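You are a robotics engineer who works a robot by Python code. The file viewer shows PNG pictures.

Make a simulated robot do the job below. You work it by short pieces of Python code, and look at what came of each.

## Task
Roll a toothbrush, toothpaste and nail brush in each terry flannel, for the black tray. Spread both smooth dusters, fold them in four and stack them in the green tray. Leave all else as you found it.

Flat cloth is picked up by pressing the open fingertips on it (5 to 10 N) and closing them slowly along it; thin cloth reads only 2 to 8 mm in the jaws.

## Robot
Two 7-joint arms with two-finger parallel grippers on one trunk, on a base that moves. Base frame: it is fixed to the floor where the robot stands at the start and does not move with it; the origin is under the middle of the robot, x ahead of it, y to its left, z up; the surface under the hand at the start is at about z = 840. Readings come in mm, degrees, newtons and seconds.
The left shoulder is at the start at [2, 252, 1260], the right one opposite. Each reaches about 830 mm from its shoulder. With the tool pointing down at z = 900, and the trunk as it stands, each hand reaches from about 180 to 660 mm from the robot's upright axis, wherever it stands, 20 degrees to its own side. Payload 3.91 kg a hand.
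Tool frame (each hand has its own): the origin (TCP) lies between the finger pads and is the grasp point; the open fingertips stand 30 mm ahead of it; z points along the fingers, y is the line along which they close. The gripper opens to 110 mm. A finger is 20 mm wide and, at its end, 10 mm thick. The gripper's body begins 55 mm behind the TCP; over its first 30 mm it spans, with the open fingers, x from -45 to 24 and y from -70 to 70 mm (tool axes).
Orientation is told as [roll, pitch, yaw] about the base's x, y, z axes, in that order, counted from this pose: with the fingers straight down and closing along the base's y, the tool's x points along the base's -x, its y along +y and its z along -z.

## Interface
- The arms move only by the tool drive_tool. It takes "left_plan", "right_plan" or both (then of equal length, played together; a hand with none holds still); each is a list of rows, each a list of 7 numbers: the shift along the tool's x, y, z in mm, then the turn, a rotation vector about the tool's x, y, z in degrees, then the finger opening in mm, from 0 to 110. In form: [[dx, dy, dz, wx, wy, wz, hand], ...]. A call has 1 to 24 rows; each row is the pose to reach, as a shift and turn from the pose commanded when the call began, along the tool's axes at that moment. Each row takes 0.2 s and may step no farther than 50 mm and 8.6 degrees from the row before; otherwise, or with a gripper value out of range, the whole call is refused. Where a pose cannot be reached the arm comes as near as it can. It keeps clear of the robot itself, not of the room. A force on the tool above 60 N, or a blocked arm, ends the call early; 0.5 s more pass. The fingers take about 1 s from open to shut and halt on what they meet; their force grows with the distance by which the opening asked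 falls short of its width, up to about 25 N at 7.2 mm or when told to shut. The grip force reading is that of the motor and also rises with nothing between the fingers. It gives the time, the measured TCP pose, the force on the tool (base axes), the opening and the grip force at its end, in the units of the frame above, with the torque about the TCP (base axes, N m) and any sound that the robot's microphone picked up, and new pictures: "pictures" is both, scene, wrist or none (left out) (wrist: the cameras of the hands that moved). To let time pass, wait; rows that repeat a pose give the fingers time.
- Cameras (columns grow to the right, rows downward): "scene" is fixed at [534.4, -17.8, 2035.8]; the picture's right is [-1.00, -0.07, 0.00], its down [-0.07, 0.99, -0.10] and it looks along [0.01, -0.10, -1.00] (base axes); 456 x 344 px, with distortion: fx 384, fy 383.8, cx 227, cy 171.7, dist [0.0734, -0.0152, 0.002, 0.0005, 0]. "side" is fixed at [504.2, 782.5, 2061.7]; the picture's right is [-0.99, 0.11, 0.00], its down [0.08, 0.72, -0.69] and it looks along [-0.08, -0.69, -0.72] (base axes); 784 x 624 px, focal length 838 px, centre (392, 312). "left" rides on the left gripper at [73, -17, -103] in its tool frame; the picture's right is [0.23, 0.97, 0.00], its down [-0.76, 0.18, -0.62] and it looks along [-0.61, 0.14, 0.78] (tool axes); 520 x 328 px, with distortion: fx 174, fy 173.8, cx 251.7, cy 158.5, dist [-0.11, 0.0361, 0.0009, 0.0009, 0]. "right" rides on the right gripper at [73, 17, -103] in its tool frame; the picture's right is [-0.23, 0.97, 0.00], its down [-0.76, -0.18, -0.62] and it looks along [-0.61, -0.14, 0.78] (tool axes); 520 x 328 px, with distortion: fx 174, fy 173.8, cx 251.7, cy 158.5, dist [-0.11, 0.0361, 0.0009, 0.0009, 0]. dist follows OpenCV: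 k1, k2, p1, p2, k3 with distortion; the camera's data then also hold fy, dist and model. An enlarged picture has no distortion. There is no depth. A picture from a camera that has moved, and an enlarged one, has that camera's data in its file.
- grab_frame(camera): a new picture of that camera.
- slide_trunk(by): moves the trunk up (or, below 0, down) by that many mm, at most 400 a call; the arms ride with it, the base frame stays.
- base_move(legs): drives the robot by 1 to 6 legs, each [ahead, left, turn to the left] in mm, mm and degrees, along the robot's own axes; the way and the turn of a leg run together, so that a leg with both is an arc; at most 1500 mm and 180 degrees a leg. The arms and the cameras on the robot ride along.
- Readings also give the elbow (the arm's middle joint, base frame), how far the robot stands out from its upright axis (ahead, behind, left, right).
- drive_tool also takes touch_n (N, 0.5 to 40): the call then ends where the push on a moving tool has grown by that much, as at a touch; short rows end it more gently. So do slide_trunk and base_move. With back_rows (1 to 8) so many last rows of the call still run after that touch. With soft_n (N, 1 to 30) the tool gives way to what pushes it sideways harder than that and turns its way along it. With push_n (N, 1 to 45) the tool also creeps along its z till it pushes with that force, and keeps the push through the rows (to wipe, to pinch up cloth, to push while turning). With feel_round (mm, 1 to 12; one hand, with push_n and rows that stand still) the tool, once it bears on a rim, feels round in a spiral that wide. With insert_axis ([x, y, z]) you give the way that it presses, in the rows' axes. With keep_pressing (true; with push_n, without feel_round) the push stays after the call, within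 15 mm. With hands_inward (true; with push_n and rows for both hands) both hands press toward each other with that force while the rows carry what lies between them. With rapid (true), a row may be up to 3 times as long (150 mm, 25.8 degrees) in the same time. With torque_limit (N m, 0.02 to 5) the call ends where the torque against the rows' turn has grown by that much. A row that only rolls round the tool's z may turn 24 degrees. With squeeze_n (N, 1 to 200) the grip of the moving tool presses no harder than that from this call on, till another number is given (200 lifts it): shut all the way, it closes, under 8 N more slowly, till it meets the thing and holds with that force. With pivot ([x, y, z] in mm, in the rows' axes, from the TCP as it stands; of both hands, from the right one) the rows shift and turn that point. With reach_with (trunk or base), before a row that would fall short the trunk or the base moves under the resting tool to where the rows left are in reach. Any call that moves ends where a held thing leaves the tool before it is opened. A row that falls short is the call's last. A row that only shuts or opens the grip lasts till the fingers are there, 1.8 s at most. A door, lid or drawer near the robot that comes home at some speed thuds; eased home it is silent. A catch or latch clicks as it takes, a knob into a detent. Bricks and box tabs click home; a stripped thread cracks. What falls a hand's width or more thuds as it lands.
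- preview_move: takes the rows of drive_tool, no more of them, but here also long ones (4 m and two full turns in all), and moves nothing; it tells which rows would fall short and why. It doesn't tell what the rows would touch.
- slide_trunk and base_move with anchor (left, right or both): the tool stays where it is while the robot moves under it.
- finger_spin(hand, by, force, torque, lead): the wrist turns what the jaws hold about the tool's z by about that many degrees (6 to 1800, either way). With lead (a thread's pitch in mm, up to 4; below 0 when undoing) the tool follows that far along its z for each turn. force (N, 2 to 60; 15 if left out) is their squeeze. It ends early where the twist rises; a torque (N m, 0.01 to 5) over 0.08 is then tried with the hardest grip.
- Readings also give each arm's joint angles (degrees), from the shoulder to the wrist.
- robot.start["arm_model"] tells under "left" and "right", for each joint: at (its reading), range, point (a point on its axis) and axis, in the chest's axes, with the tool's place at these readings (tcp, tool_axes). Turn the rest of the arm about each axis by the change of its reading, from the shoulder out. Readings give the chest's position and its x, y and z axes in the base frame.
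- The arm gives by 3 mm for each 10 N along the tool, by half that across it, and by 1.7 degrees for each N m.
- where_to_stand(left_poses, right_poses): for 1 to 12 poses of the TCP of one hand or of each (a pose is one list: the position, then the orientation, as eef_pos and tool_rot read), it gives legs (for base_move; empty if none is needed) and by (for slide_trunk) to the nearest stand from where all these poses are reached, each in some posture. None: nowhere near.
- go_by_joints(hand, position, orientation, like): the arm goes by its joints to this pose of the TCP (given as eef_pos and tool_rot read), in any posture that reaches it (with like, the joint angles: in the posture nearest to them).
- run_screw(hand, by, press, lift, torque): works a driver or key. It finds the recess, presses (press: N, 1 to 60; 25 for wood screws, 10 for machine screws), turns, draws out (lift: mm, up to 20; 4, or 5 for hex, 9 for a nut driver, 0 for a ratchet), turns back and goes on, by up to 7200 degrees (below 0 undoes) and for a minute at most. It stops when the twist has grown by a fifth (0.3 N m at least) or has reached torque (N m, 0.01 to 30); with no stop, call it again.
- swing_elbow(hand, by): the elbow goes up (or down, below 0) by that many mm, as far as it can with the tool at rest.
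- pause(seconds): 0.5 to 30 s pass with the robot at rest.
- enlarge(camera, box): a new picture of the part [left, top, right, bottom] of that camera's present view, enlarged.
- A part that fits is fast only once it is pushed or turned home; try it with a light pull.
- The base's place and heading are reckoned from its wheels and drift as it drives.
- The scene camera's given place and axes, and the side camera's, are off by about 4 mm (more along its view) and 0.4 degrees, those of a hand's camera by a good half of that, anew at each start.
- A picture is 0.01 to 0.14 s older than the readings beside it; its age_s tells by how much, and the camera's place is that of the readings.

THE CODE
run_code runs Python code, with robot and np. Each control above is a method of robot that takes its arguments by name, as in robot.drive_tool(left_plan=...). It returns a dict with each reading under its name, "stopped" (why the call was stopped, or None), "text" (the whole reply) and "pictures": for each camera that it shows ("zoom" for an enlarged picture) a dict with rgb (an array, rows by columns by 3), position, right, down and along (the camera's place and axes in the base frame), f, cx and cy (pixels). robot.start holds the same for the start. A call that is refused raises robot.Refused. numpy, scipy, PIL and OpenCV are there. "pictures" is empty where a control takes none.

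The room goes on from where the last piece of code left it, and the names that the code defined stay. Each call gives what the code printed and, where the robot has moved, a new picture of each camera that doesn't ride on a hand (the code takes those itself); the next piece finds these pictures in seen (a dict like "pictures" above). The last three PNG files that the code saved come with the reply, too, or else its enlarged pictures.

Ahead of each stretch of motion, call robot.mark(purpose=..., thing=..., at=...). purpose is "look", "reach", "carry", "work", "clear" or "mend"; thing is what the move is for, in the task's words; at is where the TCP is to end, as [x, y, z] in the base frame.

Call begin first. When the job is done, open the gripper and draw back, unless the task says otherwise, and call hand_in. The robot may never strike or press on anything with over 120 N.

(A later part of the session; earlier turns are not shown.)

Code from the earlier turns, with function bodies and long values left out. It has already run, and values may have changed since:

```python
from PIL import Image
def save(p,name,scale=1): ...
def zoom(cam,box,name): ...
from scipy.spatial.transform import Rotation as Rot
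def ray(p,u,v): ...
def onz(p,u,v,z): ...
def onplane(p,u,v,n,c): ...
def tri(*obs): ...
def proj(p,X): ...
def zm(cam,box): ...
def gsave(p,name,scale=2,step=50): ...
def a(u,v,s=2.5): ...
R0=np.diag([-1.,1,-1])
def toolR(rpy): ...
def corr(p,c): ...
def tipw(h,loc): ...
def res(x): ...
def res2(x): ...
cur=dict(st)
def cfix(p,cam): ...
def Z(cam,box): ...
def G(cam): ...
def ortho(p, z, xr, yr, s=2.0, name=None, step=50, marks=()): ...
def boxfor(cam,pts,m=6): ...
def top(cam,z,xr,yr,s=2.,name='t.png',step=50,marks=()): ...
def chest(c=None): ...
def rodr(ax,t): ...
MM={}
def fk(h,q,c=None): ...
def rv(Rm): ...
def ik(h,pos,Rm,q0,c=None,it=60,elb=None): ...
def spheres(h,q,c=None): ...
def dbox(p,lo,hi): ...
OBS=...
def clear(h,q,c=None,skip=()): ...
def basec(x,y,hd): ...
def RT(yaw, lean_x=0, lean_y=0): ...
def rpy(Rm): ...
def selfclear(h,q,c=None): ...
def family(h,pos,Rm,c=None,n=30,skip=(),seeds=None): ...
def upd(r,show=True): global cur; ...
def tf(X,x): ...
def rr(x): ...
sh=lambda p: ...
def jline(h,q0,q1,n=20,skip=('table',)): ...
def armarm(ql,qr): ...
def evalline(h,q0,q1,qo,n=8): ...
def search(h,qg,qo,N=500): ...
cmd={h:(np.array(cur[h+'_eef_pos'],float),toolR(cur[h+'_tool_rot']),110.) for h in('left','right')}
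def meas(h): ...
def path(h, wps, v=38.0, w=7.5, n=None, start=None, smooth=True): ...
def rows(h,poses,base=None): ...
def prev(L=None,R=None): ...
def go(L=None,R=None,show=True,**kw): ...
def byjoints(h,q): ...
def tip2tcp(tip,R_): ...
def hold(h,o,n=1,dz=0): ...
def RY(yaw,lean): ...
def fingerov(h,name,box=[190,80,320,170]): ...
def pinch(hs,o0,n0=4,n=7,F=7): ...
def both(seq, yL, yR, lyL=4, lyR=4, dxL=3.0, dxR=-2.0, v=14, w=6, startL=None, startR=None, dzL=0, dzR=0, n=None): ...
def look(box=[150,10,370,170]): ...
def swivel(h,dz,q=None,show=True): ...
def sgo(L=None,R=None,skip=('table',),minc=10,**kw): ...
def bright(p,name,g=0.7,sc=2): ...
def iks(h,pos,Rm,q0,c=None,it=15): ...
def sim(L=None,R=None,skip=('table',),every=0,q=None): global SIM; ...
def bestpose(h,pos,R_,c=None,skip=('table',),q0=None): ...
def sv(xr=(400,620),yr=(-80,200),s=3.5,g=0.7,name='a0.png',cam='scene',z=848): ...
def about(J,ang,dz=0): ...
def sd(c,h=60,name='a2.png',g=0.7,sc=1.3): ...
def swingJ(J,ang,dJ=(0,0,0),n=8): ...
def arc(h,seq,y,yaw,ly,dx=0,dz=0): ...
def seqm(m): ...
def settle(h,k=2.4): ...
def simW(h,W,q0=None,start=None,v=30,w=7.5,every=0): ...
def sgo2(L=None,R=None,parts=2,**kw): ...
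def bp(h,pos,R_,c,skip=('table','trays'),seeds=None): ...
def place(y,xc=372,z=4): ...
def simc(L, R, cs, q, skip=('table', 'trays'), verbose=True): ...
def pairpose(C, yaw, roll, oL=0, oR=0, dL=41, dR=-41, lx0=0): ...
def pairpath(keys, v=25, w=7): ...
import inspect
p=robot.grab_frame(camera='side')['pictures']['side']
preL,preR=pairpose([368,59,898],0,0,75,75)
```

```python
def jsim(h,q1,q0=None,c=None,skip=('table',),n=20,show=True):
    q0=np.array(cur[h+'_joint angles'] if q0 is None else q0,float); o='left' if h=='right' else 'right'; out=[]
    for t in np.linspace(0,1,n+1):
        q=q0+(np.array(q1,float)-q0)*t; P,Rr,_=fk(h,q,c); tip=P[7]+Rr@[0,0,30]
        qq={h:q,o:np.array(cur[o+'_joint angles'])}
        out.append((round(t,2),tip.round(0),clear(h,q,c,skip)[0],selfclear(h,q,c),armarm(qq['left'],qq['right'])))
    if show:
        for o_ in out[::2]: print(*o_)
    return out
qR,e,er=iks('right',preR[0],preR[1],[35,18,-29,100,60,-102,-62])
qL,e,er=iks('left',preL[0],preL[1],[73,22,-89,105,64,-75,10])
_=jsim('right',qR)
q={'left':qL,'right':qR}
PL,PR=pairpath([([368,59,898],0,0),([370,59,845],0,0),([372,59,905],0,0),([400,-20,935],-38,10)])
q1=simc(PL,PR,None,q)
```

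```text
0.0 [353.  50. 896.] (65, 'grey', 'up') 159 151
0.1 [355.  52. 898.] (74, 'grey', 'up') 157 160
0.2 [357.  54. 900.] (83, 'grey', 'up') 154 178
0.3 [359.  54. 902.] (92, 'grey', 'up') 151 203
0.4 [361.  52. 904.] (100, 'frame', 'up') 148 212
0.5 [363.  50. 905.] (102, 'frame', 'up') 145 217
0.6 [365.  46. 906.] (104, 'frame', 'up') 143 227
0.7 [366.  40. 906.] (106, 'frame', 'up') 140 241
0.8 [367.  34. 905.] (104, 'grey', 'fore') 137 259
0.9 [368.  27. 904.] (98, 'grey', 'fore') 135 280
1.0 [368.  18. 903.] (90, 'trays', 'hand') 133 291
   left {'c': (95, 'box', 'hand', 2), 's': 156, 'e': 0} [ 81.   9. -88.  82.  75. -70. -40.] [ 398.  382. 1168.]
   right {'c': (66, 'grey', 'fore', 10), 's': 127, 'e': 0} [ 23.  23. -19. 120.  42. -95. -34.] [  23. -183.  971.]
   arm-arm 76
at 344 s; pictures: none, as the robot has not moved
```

```python
def carrysim(mid,base1,keys2,q,N=10):
    PL,PR=pairpath([([368,59,898],0,0),([370,59,845],0,0),([372,59,905],0,0),mid])
    print('lift'); q1=simc(PL,PR,None,q)
    b0=np.array([14.2,206.3,-16.]); cs=[basec(*(b0+(np.array(base1)-b0)*t)) for t in np.linspace(0,1,N+1)[1:]]
    print('base'); q2=simc([PL[-1]]*N,[PR[-1]]*N,cs,q1)
    PL2,PR2=pairpath([mid]+keys2)
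    print('place'); q3=simc(PL2,PR2,cs[-1],q2); return q3
k2=[([385,-150,935],-80,18),([378,-255,925],-90,24),([378,-235,885],-90,16),([378,-207,851],-90,4)]
q3=carrysim(([400,-20,935],-38,10),(25,150,-48),k2,q)
print(basec(14.2,206.3,-16)['chest position'],cur['chest position'])
```

```text
lift
   left {'c': (95, 'box', 'hand', 2), 's': 156, 'e': 0} [ 81.   9. -88.  82.  75. -70. -40.] [ 398.  382. 1168.]
   right {'c': (66, 'grey', 'fore', 10), 's': 127, 'e': 0} [ 23.  23. -19. 120.  42. -95. -34.] [  23. -183.  971.]
   arm-arm 76
base
   left {'c': (106, 'teal', 'fore', 9), 's': 169, 'e': 0} [ 75.  59. -87. 126.  65. -68. -12.] [ 536.  363. 1189.]
   right {'c': (68, 'grey', 'fore', 0), 's': 61, 'e': 0} [ 40.  -4. -45.  96.  39. -92. -44.] [   3. -137.  995.]
   arm-arm 76
place
   left {'c': (17, 'yellow', 'wrist', 11), 's': 156, 'e': 0} [ 77.  10. -89.  50.  91. -72. -95.] [ 441.  103. 1148.]
   right {'c': (25, 'grey', 'wrist', 11), 's': 57, 'e': 0} [ 29.   2. -33.  95.  17. -81. -13.] [ -62. -126.  960.]
   arm-arm 76
[  -5.01179896  211.49680487 1262.6       ] [-4.7, 212.9, 1262.8]
at 344 s; pictures: none, as the robot has not moved
```

```python
def R2rpy(R_):
    return Rot.from_matrix(R_@R0.T).as_euler('xyz',degrees=True)
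print(R2rpy(meas('right')[1]),cur['right_tool_rot'],R2rpy(meas('left')[1]),cur['left_tool_rot'])
def gj(h,pos,R_,q):
    r=robot.go_by_joints(hand=h,position=[float(v) for v in pos],orientation=[float(v) for v in R2rpy(R_)],like=[float(v) for v in q]); upd(r)
    p,Rm=meas(h); cmd[h]=((np.array(pos,float),R_,cmd[h][2]) if np.linalg.norm(p-pos)<3 and not r['stopped'] else (p,Rm,cmd[h][2])); return r
print(R2rpy(preR[1]),qR.round(0))
assert np.allclose(R2rpy(meas('left')[1]),cur['left_tool_rot'],atol=0.3)
robot.mark(purpose='reach',thing='red flannel roll',at=[float(v) for v in preR[0]])
r=gj('right',preR[0],preR[1],qR)
```

```text
[  0.   -0.1 -90.9] [0.0, -0.1, -90.9] [ -0.2  -9.7 -90. ] [-0.2, -9.7, -90.0]
[  0. -30.  90.] [  35.   18.  -29.  100.   60. -102.  -62.]
t=349.7 stop=None
 l p=[471.2, 309.2, 1030.6] rpy=[-0.2, -9.7, -90.0] w=30.5 gf=0.1 F=[0.1, -0.1, 0.5] q=[96, 53, -97, 113, 90, -74, -15] el=[366, 629, 1255] clr=[(154, 'brail', 'wrist'), (173, 'box', 'hand')]
 r p=[369.1, 2.7, 930.9] rpy=[-0.3, -29.8, 90.0] w=31.0 gf=0.0 F=[0.1, -0.1, 0.1] q=[36, 19, -31, 100, 61, -101, -61] el=[89, -176, 995] clr=[(89, 'grey', 'fore'), (93, 'trays', 'hand')] ['stops so far: 2']
at 350 s; pictures: scene, side
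```

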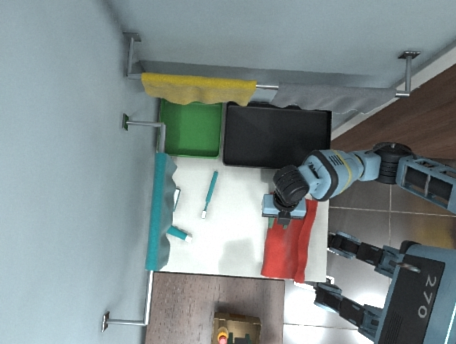

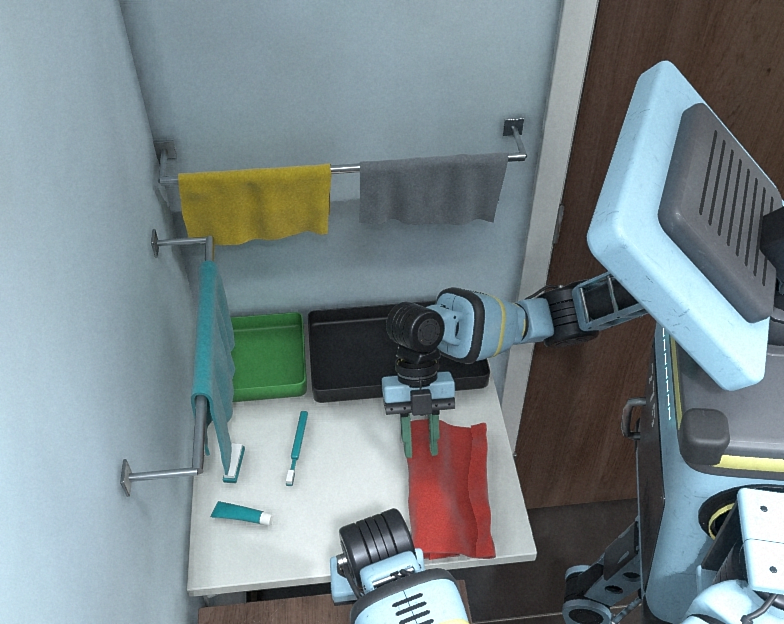

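```python
cmd['right']=meas('right')+(31.,)
L=path('left',[([400,170,965],RY(-90,-12),60),preL]); n=len(L)
R=path('right',[preR],n=n)
robot.mark(purpose='reach',thing='red flannel roll',at=[float(v) for v in preL[0]])
r=sgo(L,R,pictures='wrist')
for h,nm in(('left','a0.png'),('right','a1.png')):
    p=robot.enlarge(camera=h,box=[120,60,400,328])['pictures']['zoom']; Image.fromarray(p['rgb']).save(nm); globals()['p'+h[0]]=p
sd((360,45,860),150,'a2.png')
```

```text
sim left {'c': (128, 'box', 'hand', 5), 's': 186, 'e': 0} [  84.   21. -101.  105.   70.  -64.   14.] [ 409.  451. 1184.]
sim right {'c': (89, 'grey', 'fore', 0), 's': 138, 'e': 0} [  35.   19.  -31.  100.   62. -101.  -62.] [  88. -176.  994.]
sim arm-arm 76
preview: every row is in reach
t=352.5 stop=None
 l p=[367.8, 108.1, 930.2] rpy=[0.1, -14.2, -90.0] w=74.5 gf=0.0 F=[0.2, -0.3, 0.0] q=[84, 21, -101, 106, 70, -65, 15] el=[409, 452, 1184] clr=[(131, 'box', 'hand'), (192, 'counter', 'hand')]
 r p=[367.5, 3.4, 928.4] rpy=[-0.2, -30.1, 90.3] w=75.0 gf=0.1 F=[0.2, -0.1, 0.3] q=[36, 20, -32, 100, 62, -100, -61] el=[88, -180, 995] clr=[(88, 'grey', 'fore'), (90, 'trays', 'hand')] ["left joints allow a turn about the tool's z of: [190.0, -200.0]", "right joints allow a turn about the tool's z of: [240.0, -110.0]", 'stops so far: 2']
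at 353 s; pictures: scene, side, a0.png, a1.png, a2.png
```

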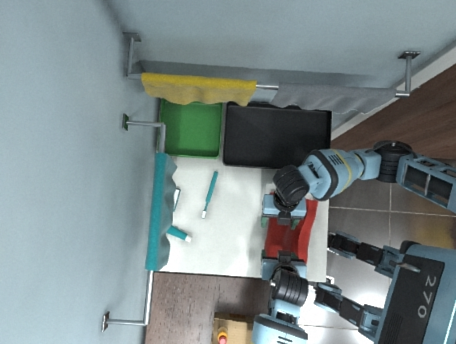

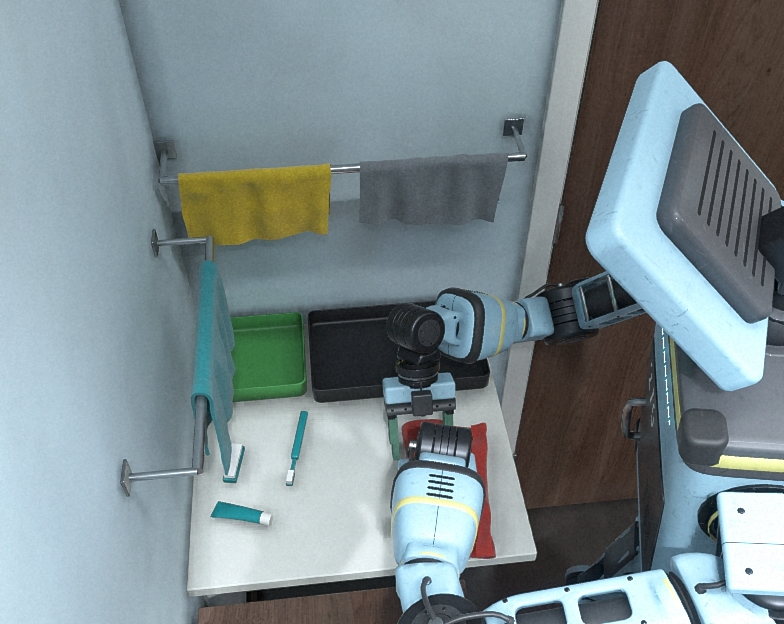

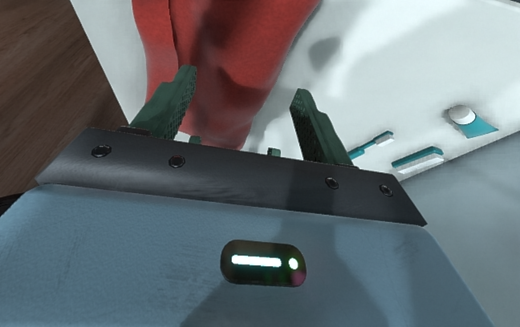

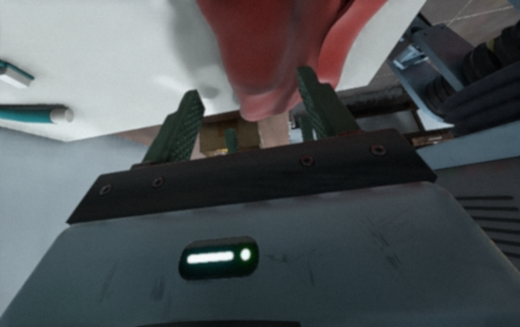

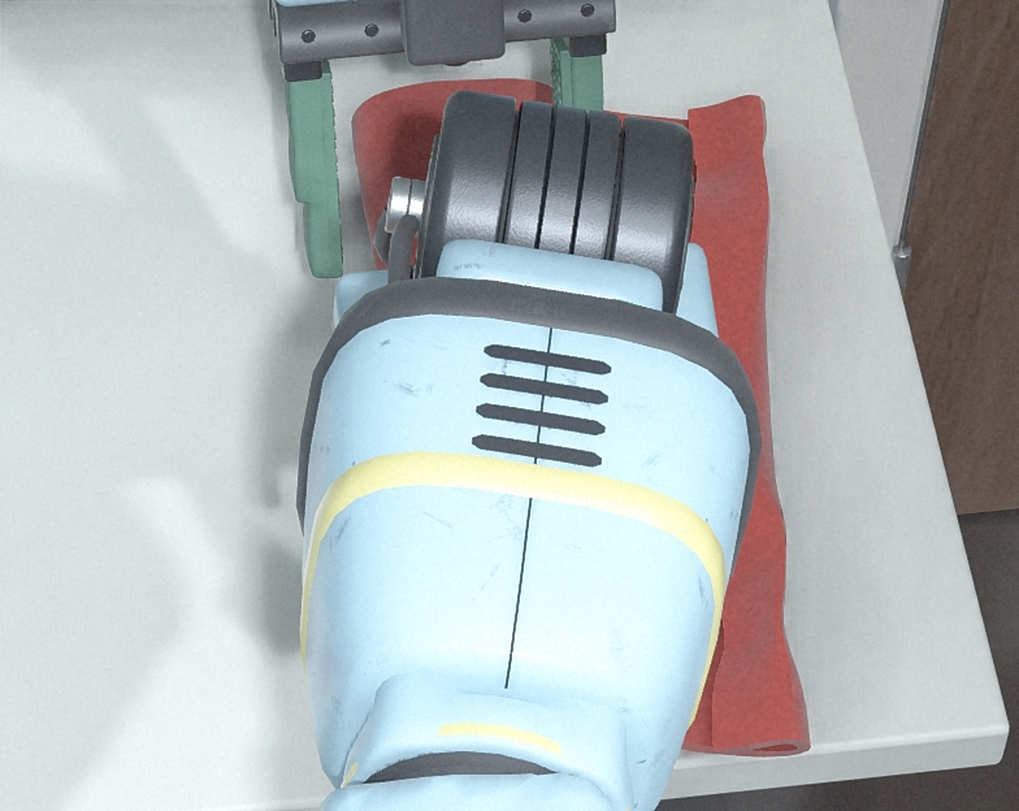

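```python
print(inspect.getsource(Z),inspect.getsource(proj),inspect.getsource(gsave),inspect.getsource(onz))
from PIL import ImageDraw
def ov(cam,box,pts,name,sc=2,g=0.7):
    p=Z(cam,box); I=Image.fromarray((255*(p['rgb']/255.)**g).astype(np.uint8)); I=I.resize((I.width*sc,I.height*sc),Image.BICUBIC); D=ImageDraw.Draw(I)
    for P,lab in pts:
        u,v=proj(p,np.array(P,float)); u=(u+.5)*sc; v=(v+.5)*sc
        D.line([u-4,v,u+4,v],fill=(255,255,0)); D.line([u,v-4,u,v+4],fill=(255,255,0))
        if lab: D.text((u+3,v+3),lab,fill=(0,255,255))
    I.save(name); return p
pl=ov('left',[160,40,360,170],[((x,y,848),str(x) if y==100 else '') for x in(310,330,350,370,390,410) for y in(60,100,140)],'a0.png')
pr=ov('right',[150,20,350,150],[((x,y,848),str(x) if y==18 else '') for x in(310,330,350,370,390,410) for y in(-22,18,58)],'a1.png')
```

```text
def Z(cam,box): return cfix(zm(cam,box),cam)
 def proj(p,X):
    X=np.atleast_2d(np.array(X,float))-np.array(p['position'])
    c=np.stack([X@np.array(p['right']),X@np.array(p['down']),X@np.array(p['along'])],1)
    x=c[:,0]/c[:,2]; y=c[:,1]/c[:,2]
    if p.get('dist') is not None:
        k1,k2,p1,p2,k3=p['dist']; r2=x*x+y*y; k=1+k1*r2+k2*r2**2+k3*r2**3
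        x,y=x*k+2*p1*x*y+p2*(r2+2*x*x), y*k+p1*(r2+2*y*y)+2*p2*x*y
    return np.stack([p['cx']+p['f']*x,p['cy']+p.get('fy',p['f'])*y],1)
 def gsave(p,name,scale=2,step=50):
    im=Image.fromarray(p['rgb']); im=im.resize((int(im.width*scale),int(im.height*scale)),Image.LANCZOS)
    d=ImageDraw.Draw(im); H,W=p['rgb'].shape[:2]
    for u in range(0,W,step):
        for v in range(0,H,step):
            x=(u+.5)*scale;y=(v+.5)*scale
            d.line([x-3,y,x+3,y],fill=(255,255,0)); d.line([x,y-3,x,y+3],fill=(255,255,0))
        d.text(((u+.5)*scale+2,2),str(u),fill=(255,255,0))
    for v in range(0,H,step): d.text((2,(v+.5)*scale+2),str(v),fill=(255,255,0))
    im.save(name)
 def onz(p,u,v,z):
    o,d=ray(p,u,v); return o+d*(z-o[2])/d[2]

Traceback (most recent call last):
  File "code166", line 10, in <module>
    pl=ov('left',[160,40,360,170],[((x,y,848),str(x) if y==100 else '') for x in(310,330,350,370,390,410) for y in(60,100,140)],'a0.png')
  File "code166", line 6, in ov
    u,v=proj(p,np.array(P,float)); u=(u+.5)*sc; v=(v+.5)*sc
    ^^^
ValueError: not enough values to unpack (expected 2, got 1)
at 353 s; pictures: 628_zoom.png
```

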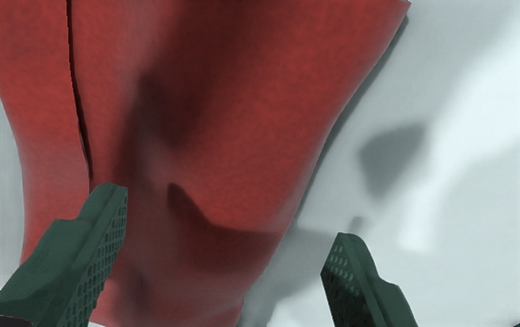

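```python
def ov(cam,box,pts,name,sc=2,g=0.7):
    p=Z(cam,box); I=Image.fromarray((255*(p['rgb']/255.)**g).astype(np.uint8)); I=I.resize((int(I.width*sc),int(I.height*sc)),Image.BICUBIC); D=ImageDraw.Draw(I)
    for P,lab in pts:
        u,v=proj(p,np.array(P,float))[0]; u=(u+.5)*sc; v=(v+.5)*sc
        D.line([u-4,v,u+4,v],fill=(255,255,0)); D.line([u,v-4,u,v+4],fill=(255,255,0))
        if lab: D.text((u+3,v+3),lab,fill=(0,255,255))
    I.save(name); return p
pl=ov('left',[160,20,360,150],[((x,y,848),str(x) if y==100 else '') for x in(310,330,350,370,390,410) for y in(60,100,140)],'a0.png')
pr=ov('right',[150,0,350,130],[((x,y,848),str(x) if y==18 else '') for x in(310,330,350,370,390,410) for y in(-22,18,58)],'a1.png')
```

```text
at 353 s; pictures: a0.png, a1.png
```

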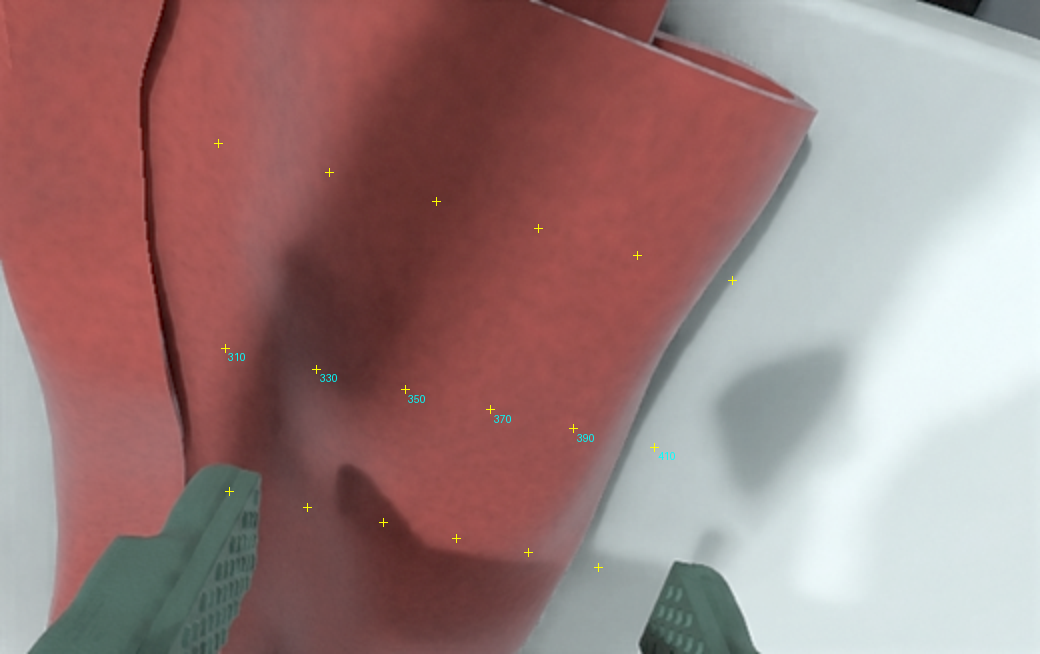

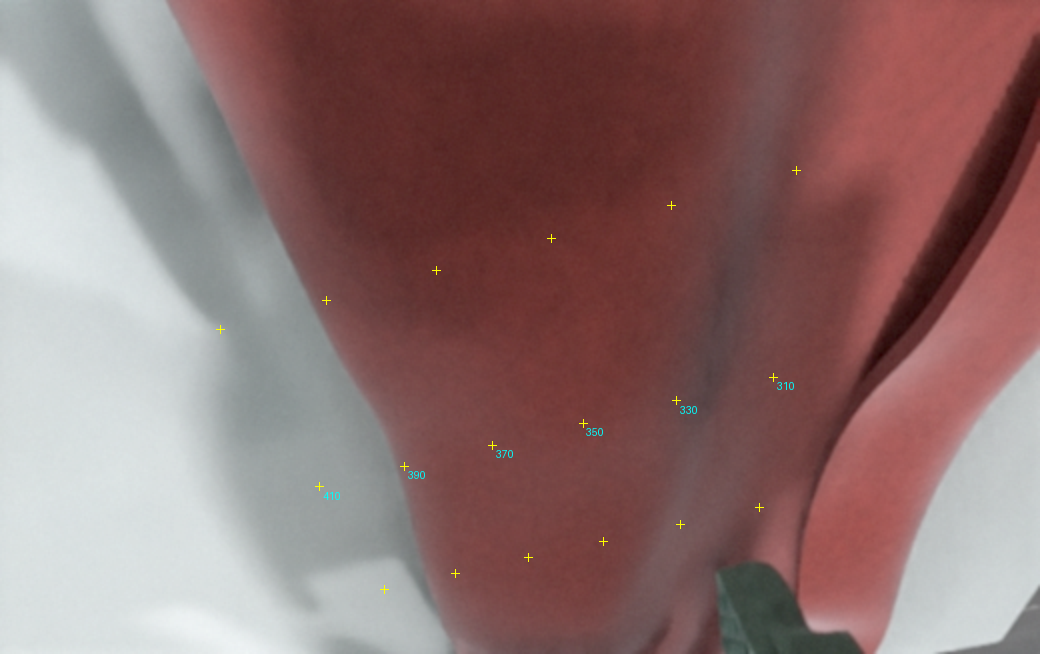

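```python
def pp(C,yaw,roll,o): return pairpose(C,yaw,roll,o,o)
seq=[pp([368.5,59,z],yw,0,76) for z,yw in((880,-3),(864,-5),(853,-5),(846,-5))]
robot.mark(purpose='reach',thing='red flannel roll',at=[float(v) for v in seq[-1][0][0]])
r=sgo([s[0] for s in seq],[s[1] for s in seq],skip=('table','trays'))
pl=ov('left',[160,40,360,170],[],'a0.png'); pr=ov('right',[150,40,350,170],[],'a1.png')
```

```text
sim left {'c': (91, 'box', 'hand', 3), 's': 180, 'e': 0.2} [  79.   19. -104.   99.   68.  -60.    6.] [ 402.  445. 1157.]
sim right {'c': (97, 'grey', 'fore', 0), 's': 135, 'e': 0.2} [ 31.  20. -33.  97.  58. -93. -62.] [  64. -174.  980.]
sim arm-arm 76
preview: every row is in reach
t=353.9 stop=None
 l p=[373.0, 108.1, 878.3] rpy=[-0.1, -14.0, -95.0] w=74.5 gf=0.1 F=[0.5, -0.3, 1.1] q=[79, 20, -104, 99, 68, -60, 6] el=[401, 447, 1156] clr=[(91, 'box', 'hand'), (142, 'counter', 'hand')]
 r p=[363.1, 3.6, 877.8] rpy=[0.1, -30.2, 85.1] w=75.0 gf=0.0 F=[0.4, 0.6, 3.4] q=[31, 21, -33, 97, 58, -93, -62] el=[64, -175, 981] clr=[(45, 'trays', 'hand'), (105, 'frame', 'up')] ["left joints allow a turn about the tool's z of: [180.0, -210.0]", "right joints allow a turn about the tool's z of: [170.0, -120.0]", 'stops so far: 2']
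at 354 s; pictures: scene, side, a0.png, a1.png
```

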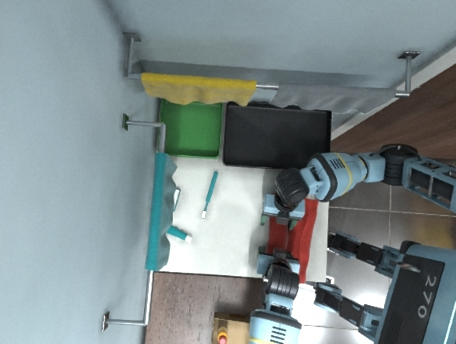

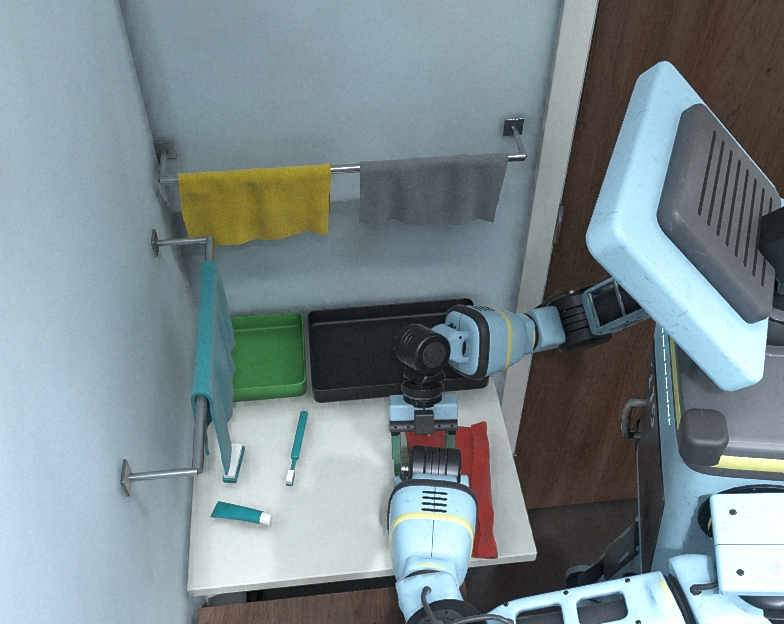

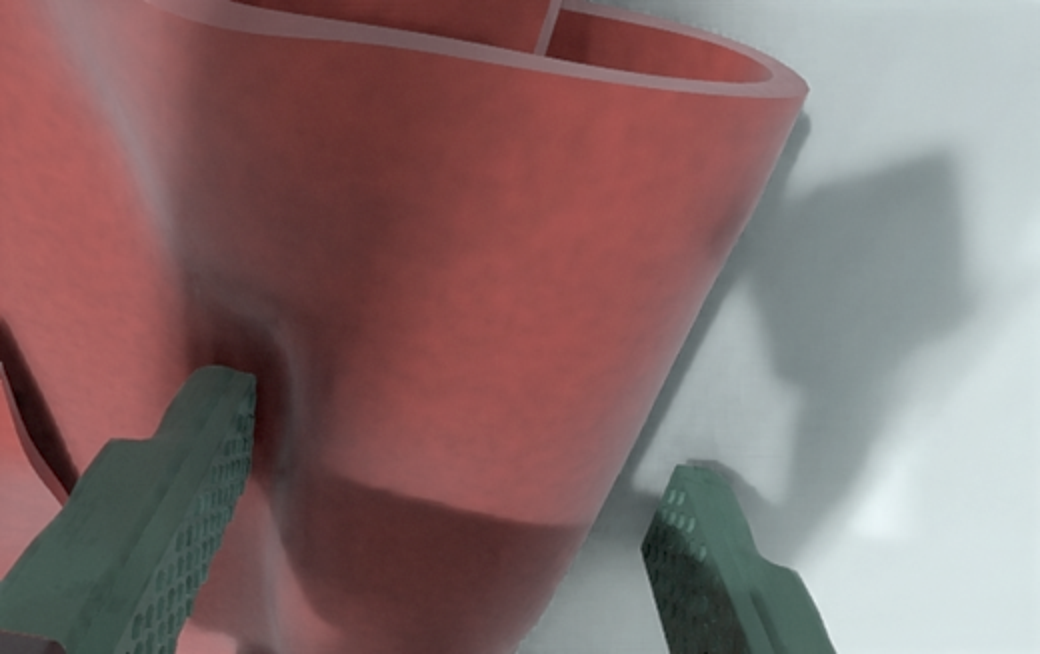

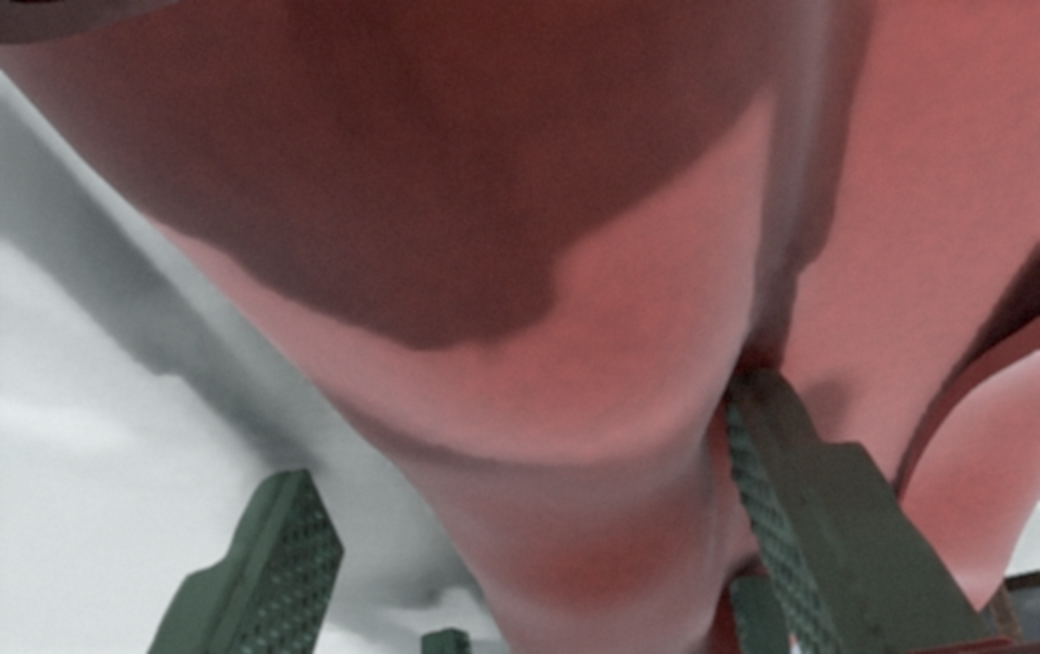

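```python
pL,RL,_=cmd['left']; pR,RR_,_=cmd['right']
L=[(pL+[0,0,-3.5],RL,o) for o in (72,62,52,42,25,0,0)]; R=[(pR+[0,0,-0.5],RR_,o) for o in (72,62,52,42,25,0,0)]
robot.mark(purpose='reach',thing='red flannel roll',at=[float(v) for v in L[-1][0]])
r=go(L,R,squeeze_n=11)
pl=ov('left',[160,20,360,170],[],'a0.png'); pr=ov('right',[150,20,350,170],[],'a1.png')
sv((230,470),(-130,190),3,name='a2.png')
```

```text
t=358.2 stop=None
 l p=[372.5, 108.1, 876.6] rpy=[0.2, -14.1, -94.7] w=45.0 gf=9.2 F=[0.4, 0.0, 5.4] q=[79, 20, -104, 99, 68, -60, 6] el=[401, 447, 1154] clr=[(90, 'box', 'hand'), (141, 'counter', 'hand')]
 r p=[362.1, 3.9, 878.2] rpy=[-0.1, -30.3, 85.5] w=36.8 gf=9.8 F=[-2.6, 0.5, 6.2] q=[31, 21, -33, 98, 58, -93, -62] el=[64, -175, 981] clr=[(45, 'trays', 'hand'), (105, 'frame', 'up')] ["left joints allow a turn about the tool's z of: [180.0, -210.0]", "right joints allow a turn about the tool's z of: [170.0, -120.0]", 'stops so far: 2']
at 358 s; pictures: scene, side, a0.png, a1.png, a2.png
```

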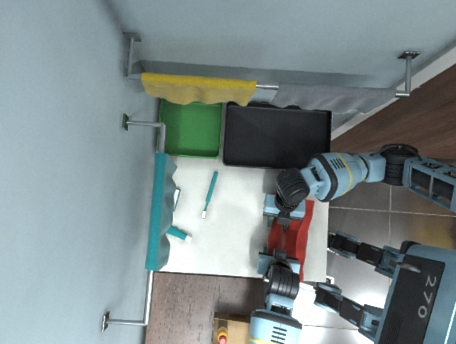

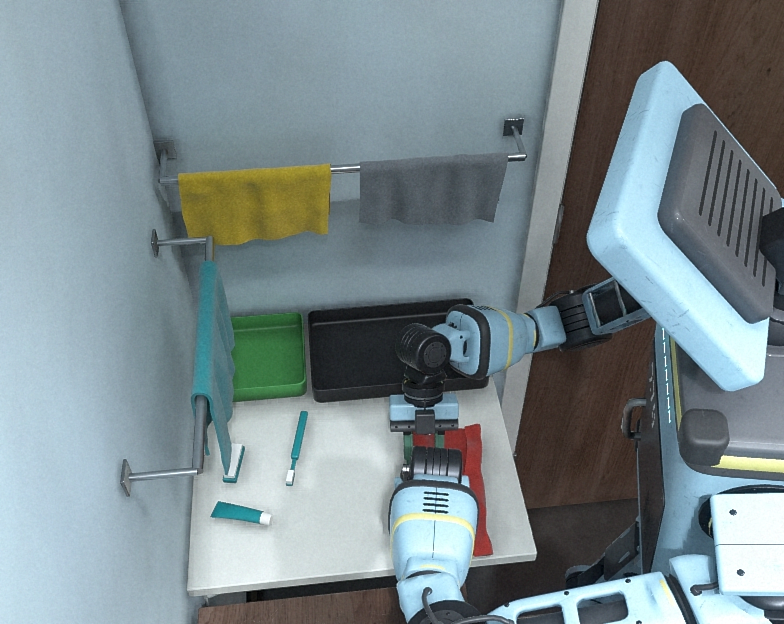

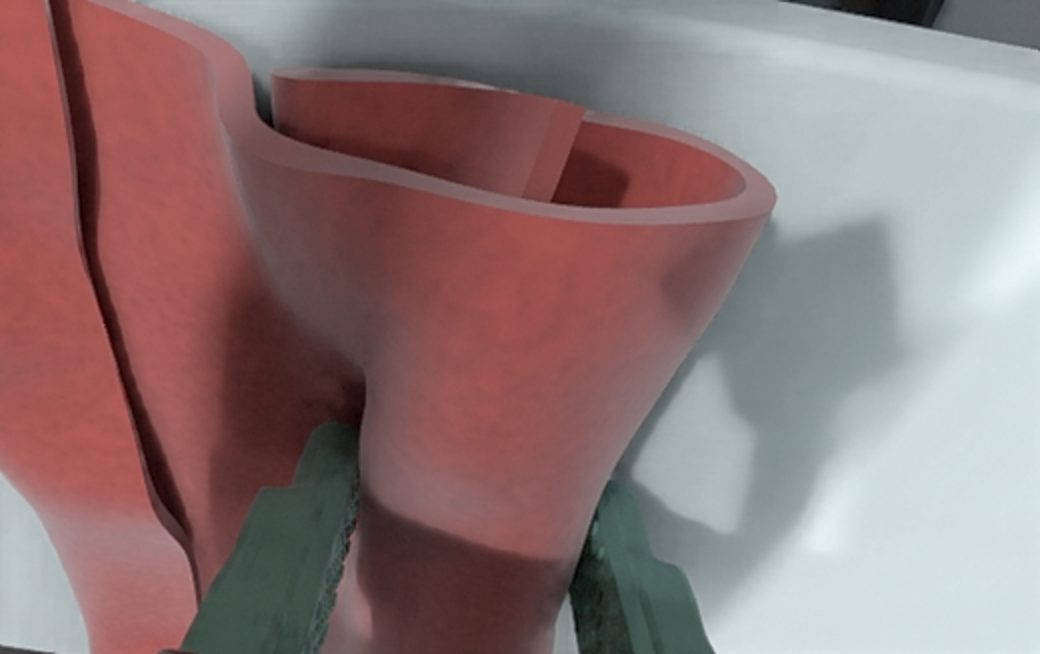

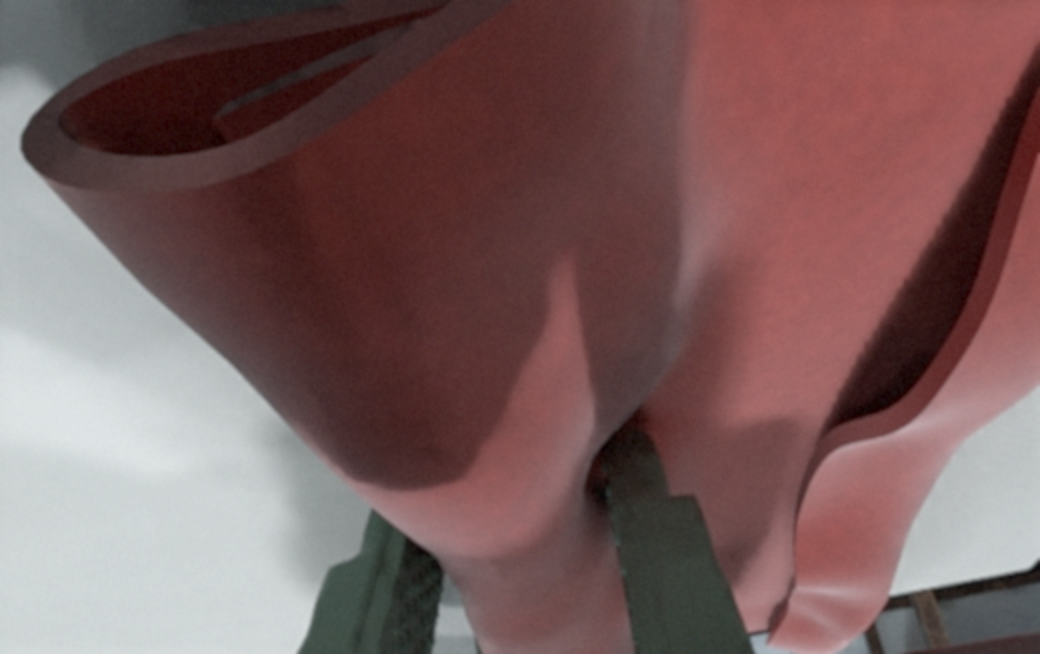

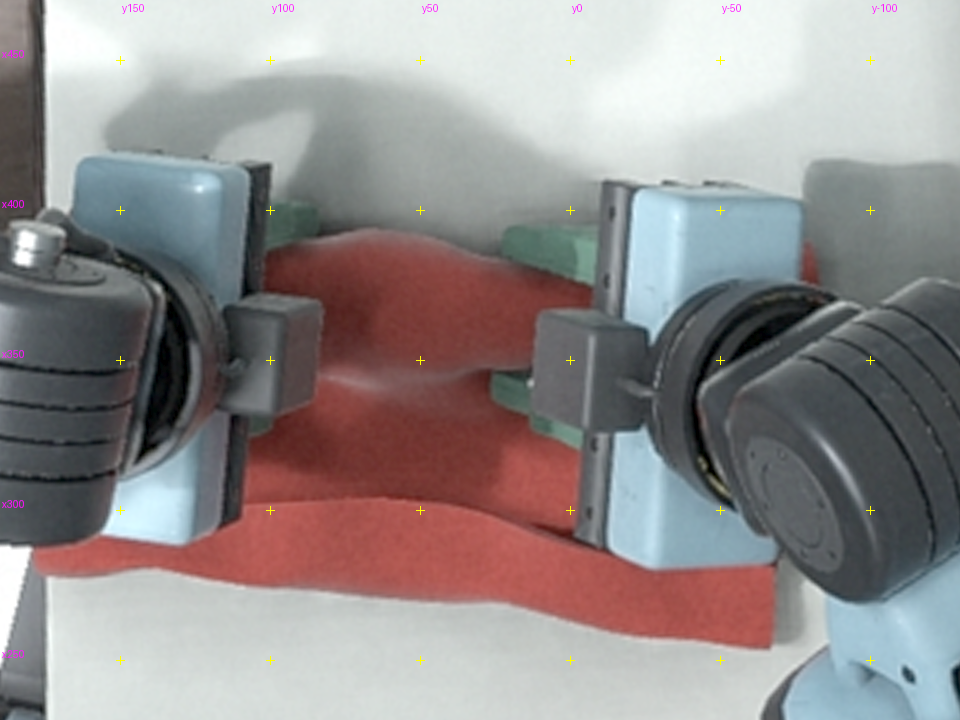

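```python
G0={h:(cmd[h][0].copy(),cmd[h][1].copy()) for h in cmd}; C0=np.array([368.5,59,858.]); Y0=-5
def rig(C,yaw,roll,o=0):
    T=rodr([0,0,1],np.radians(yaw))@rodr([0,1,0],np.radians(-roll))@rodr([0,0,1],np.radians(-Y0))
    return [(np.array(C,float)+[0,0,12]+T@(G0[h][0]-C0),T@G0[h][1],o) for h in('left','right')]
def rigpath(keys,v=25,w=7):
    K=[np.r_[k[0],k[1],k[2]].astype(float) for k in keys]; L=[];R=[]
    for A_,B_ in zip(K,K[1:]):
        n=max(1,int(np.ceil(max(np.linalg.norm(B_[:3]-A_[:3])/v,np.hypot(*(B_[3:]-A_[3:]))/w))))
        for i in range(1,n+1):
            s=A_+(B_-A_)*i/n; l,r=rig(s[:3],s[3],s[4]); L.append(l); R.append(r)
    return L,R
L,R=rigpath([([368.5,59,846],-5,0),([370,59,856],-5,0),([374,57,875],-6,0),([382,48,900],-10,2)],v=14)
robot.mark(purpose='carry',thing='red flannel roll',at=[378,-207,880])
r=sgo(L,R,skip=('table','trays'))
pl=ov('left',[140,0,380,170],[],'a0.png'); pr=ov('right',[130,0,370,170],[],'a1.png')
sd((380,45,890),170,'a2.png')
```

```text
sim left {'c': (94, 'box', 'hand', 0), 's': 181, 'e': 0.3} [  84.   19. -101.   99.   74.  -63.   -1.] [ 409.  441. 1185.]
sim right {'c': (84, 'grey', 'fore', 4), 's': 137, 'e': 0.2} [ 33.  22. -30. 104.  59. -96. -54.] [  71. -184.  989.]
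sim arm-arm 75
preview: every row is in reach
t=360.2 stop=None
 l p=[390.0, 96.1, 928.4] rpy=[1.9, -13.8, -100.5] w=33.5 gf=9.7 F=[0.0, -0.5, -0.2] q=[85, 19, -101, 99, 74, -63, -1] el=[410, 441, 1188] clr=[(129, 'box', 'hand'), (185, 'teal', 'wrist')]
 r p=[371.9, -7.2, 930.8] rpy=[-2.3, -30.1, 81.3] w=25.0 gf=9.7 F=[-0.1, 0.2, 0.0] q=[33, 22, -30, 104, 59, -96, -54] el=[72, -185, 991] clr=[(83, 'grey', 'fore'), (90, 'trays', 'hand')] ["left joints allow a turn about the tool's z of: [170.0, -210.0]", "right joints allow a turn about the tool's z of: [240.0, -120.0]", 'stops so far: 2']
at 360 s; pictures: scene, side, a0.png, a1.png, a2.png
```

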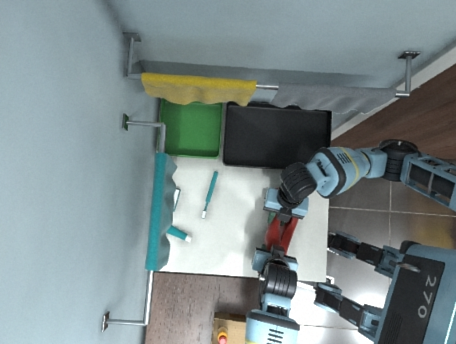

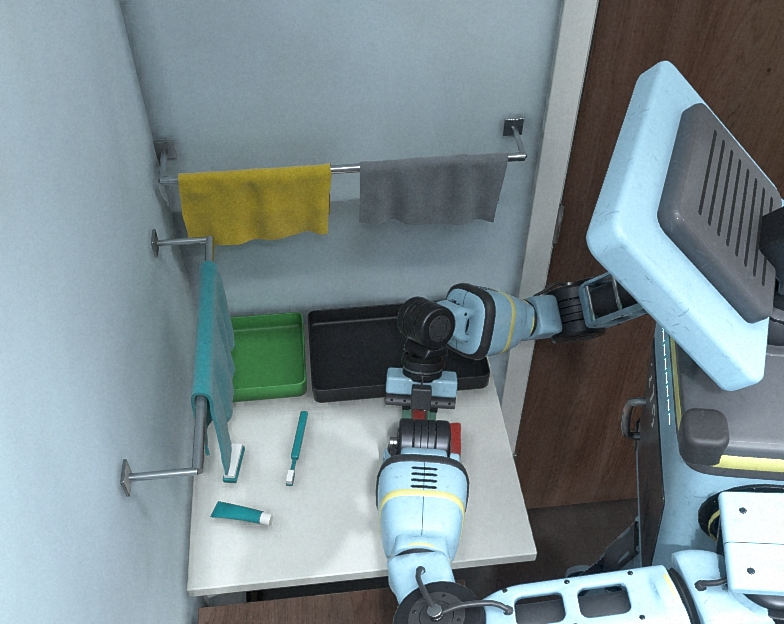

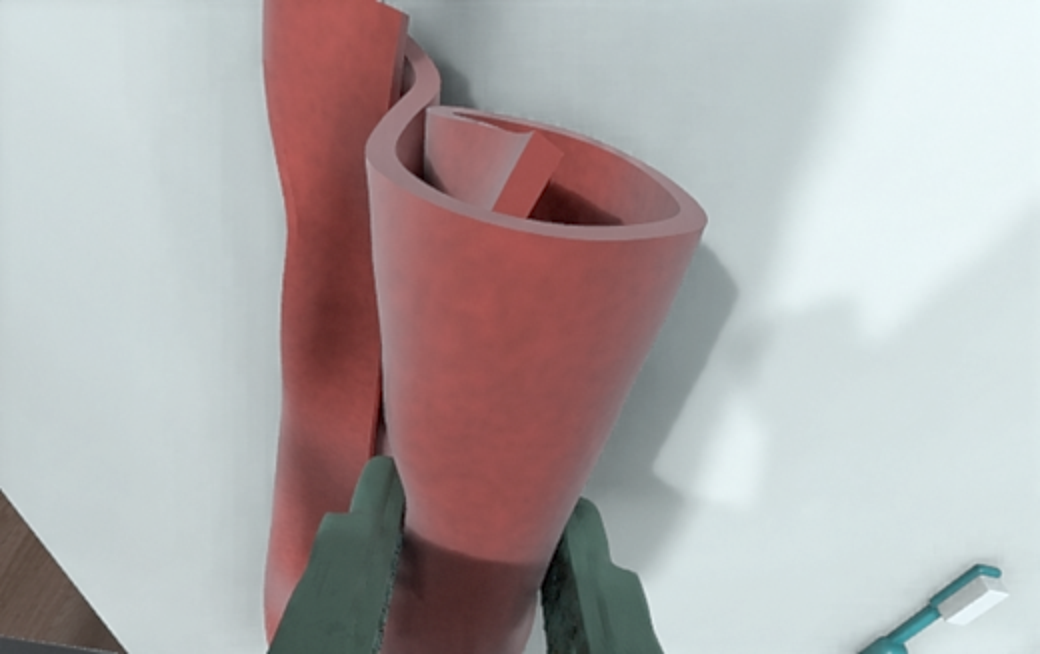

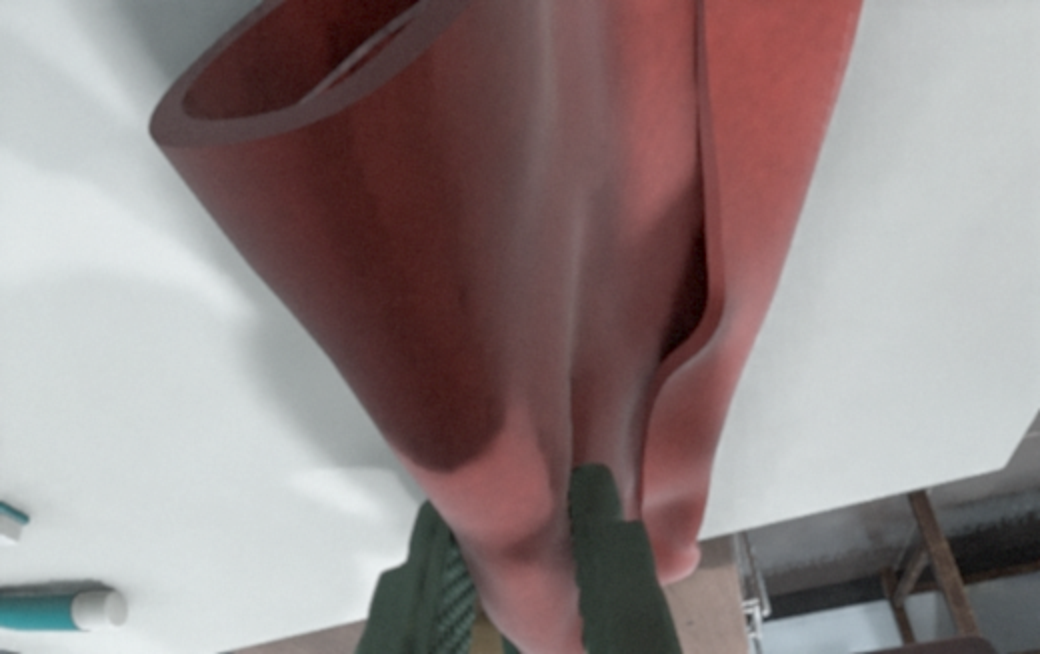

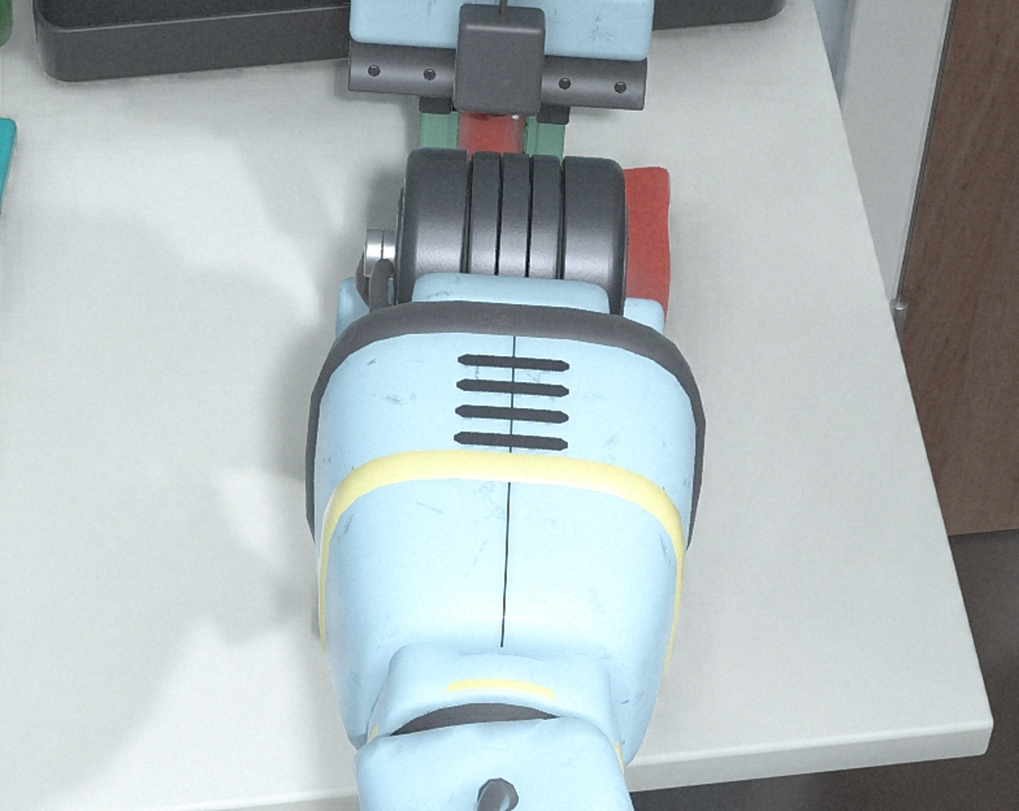

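```python
L,R=rigpath([([382,48,900],-10,2),([392,15,938],-24,5),([400,-20,950],-38,8)],v=20,w=5)
r=sgo(L,R,skip=('table','trays'))
pl=ov('left',[140,0,380,170],[],'a0.png'); pr=ov('right',[130,0,370,170],[],'a1.png')
sd((400,-20,900),170,'a2.png')
```

```text
sim left {'c': (141, 'teal', 'wrist', 5), 's': 157, 'e': 0} [ 89.   8. -97.  81.  86. -65. -40.] [ 405.  374. 1210.]
sim right {'c': (49, 'grey', 'fore', 5), 's': 148, 'e': 0} [ 27.  26. -21. 120.  47. -95. -30.] [  33. -204.  986.]
sim arm-arm 75
preview: every row is in reach
t=362.1 stop=None
 l p=[427.4, 20.2, 978.0] rpy=[8.5, -13.6, -130.0] w=33.0 gf=8.9 F=[0.2, -0.4, -0.4] q=[88, 8, -96, 81, 85, -66, -39] el=[406, 376, 1208] clr=[(142, 'teal', 'wrist'), (162, 'brail', 'fore')]
 r p=[363.2, -62.4, 980.4] rpy=[-9.3, -30.0, 56.8] w=24.8 gf=9.2 F=[0.1, -0.2, 0.0] q=[27, 26, -20, 120, 47, -95, -30] el=[32, -202, 985] clr=[(50, 'grey', 'fore'), (83, 'frame', 'up')] ["left joints allow a turn about the tool's z of: [130.0, -210.0]", "right joints allow a turn about the tool's z of: [230.0, -160.0]", 'stops so far: 2']
at 363 s; pictures: scene, side, a0.png, a1.png, a2.png
```

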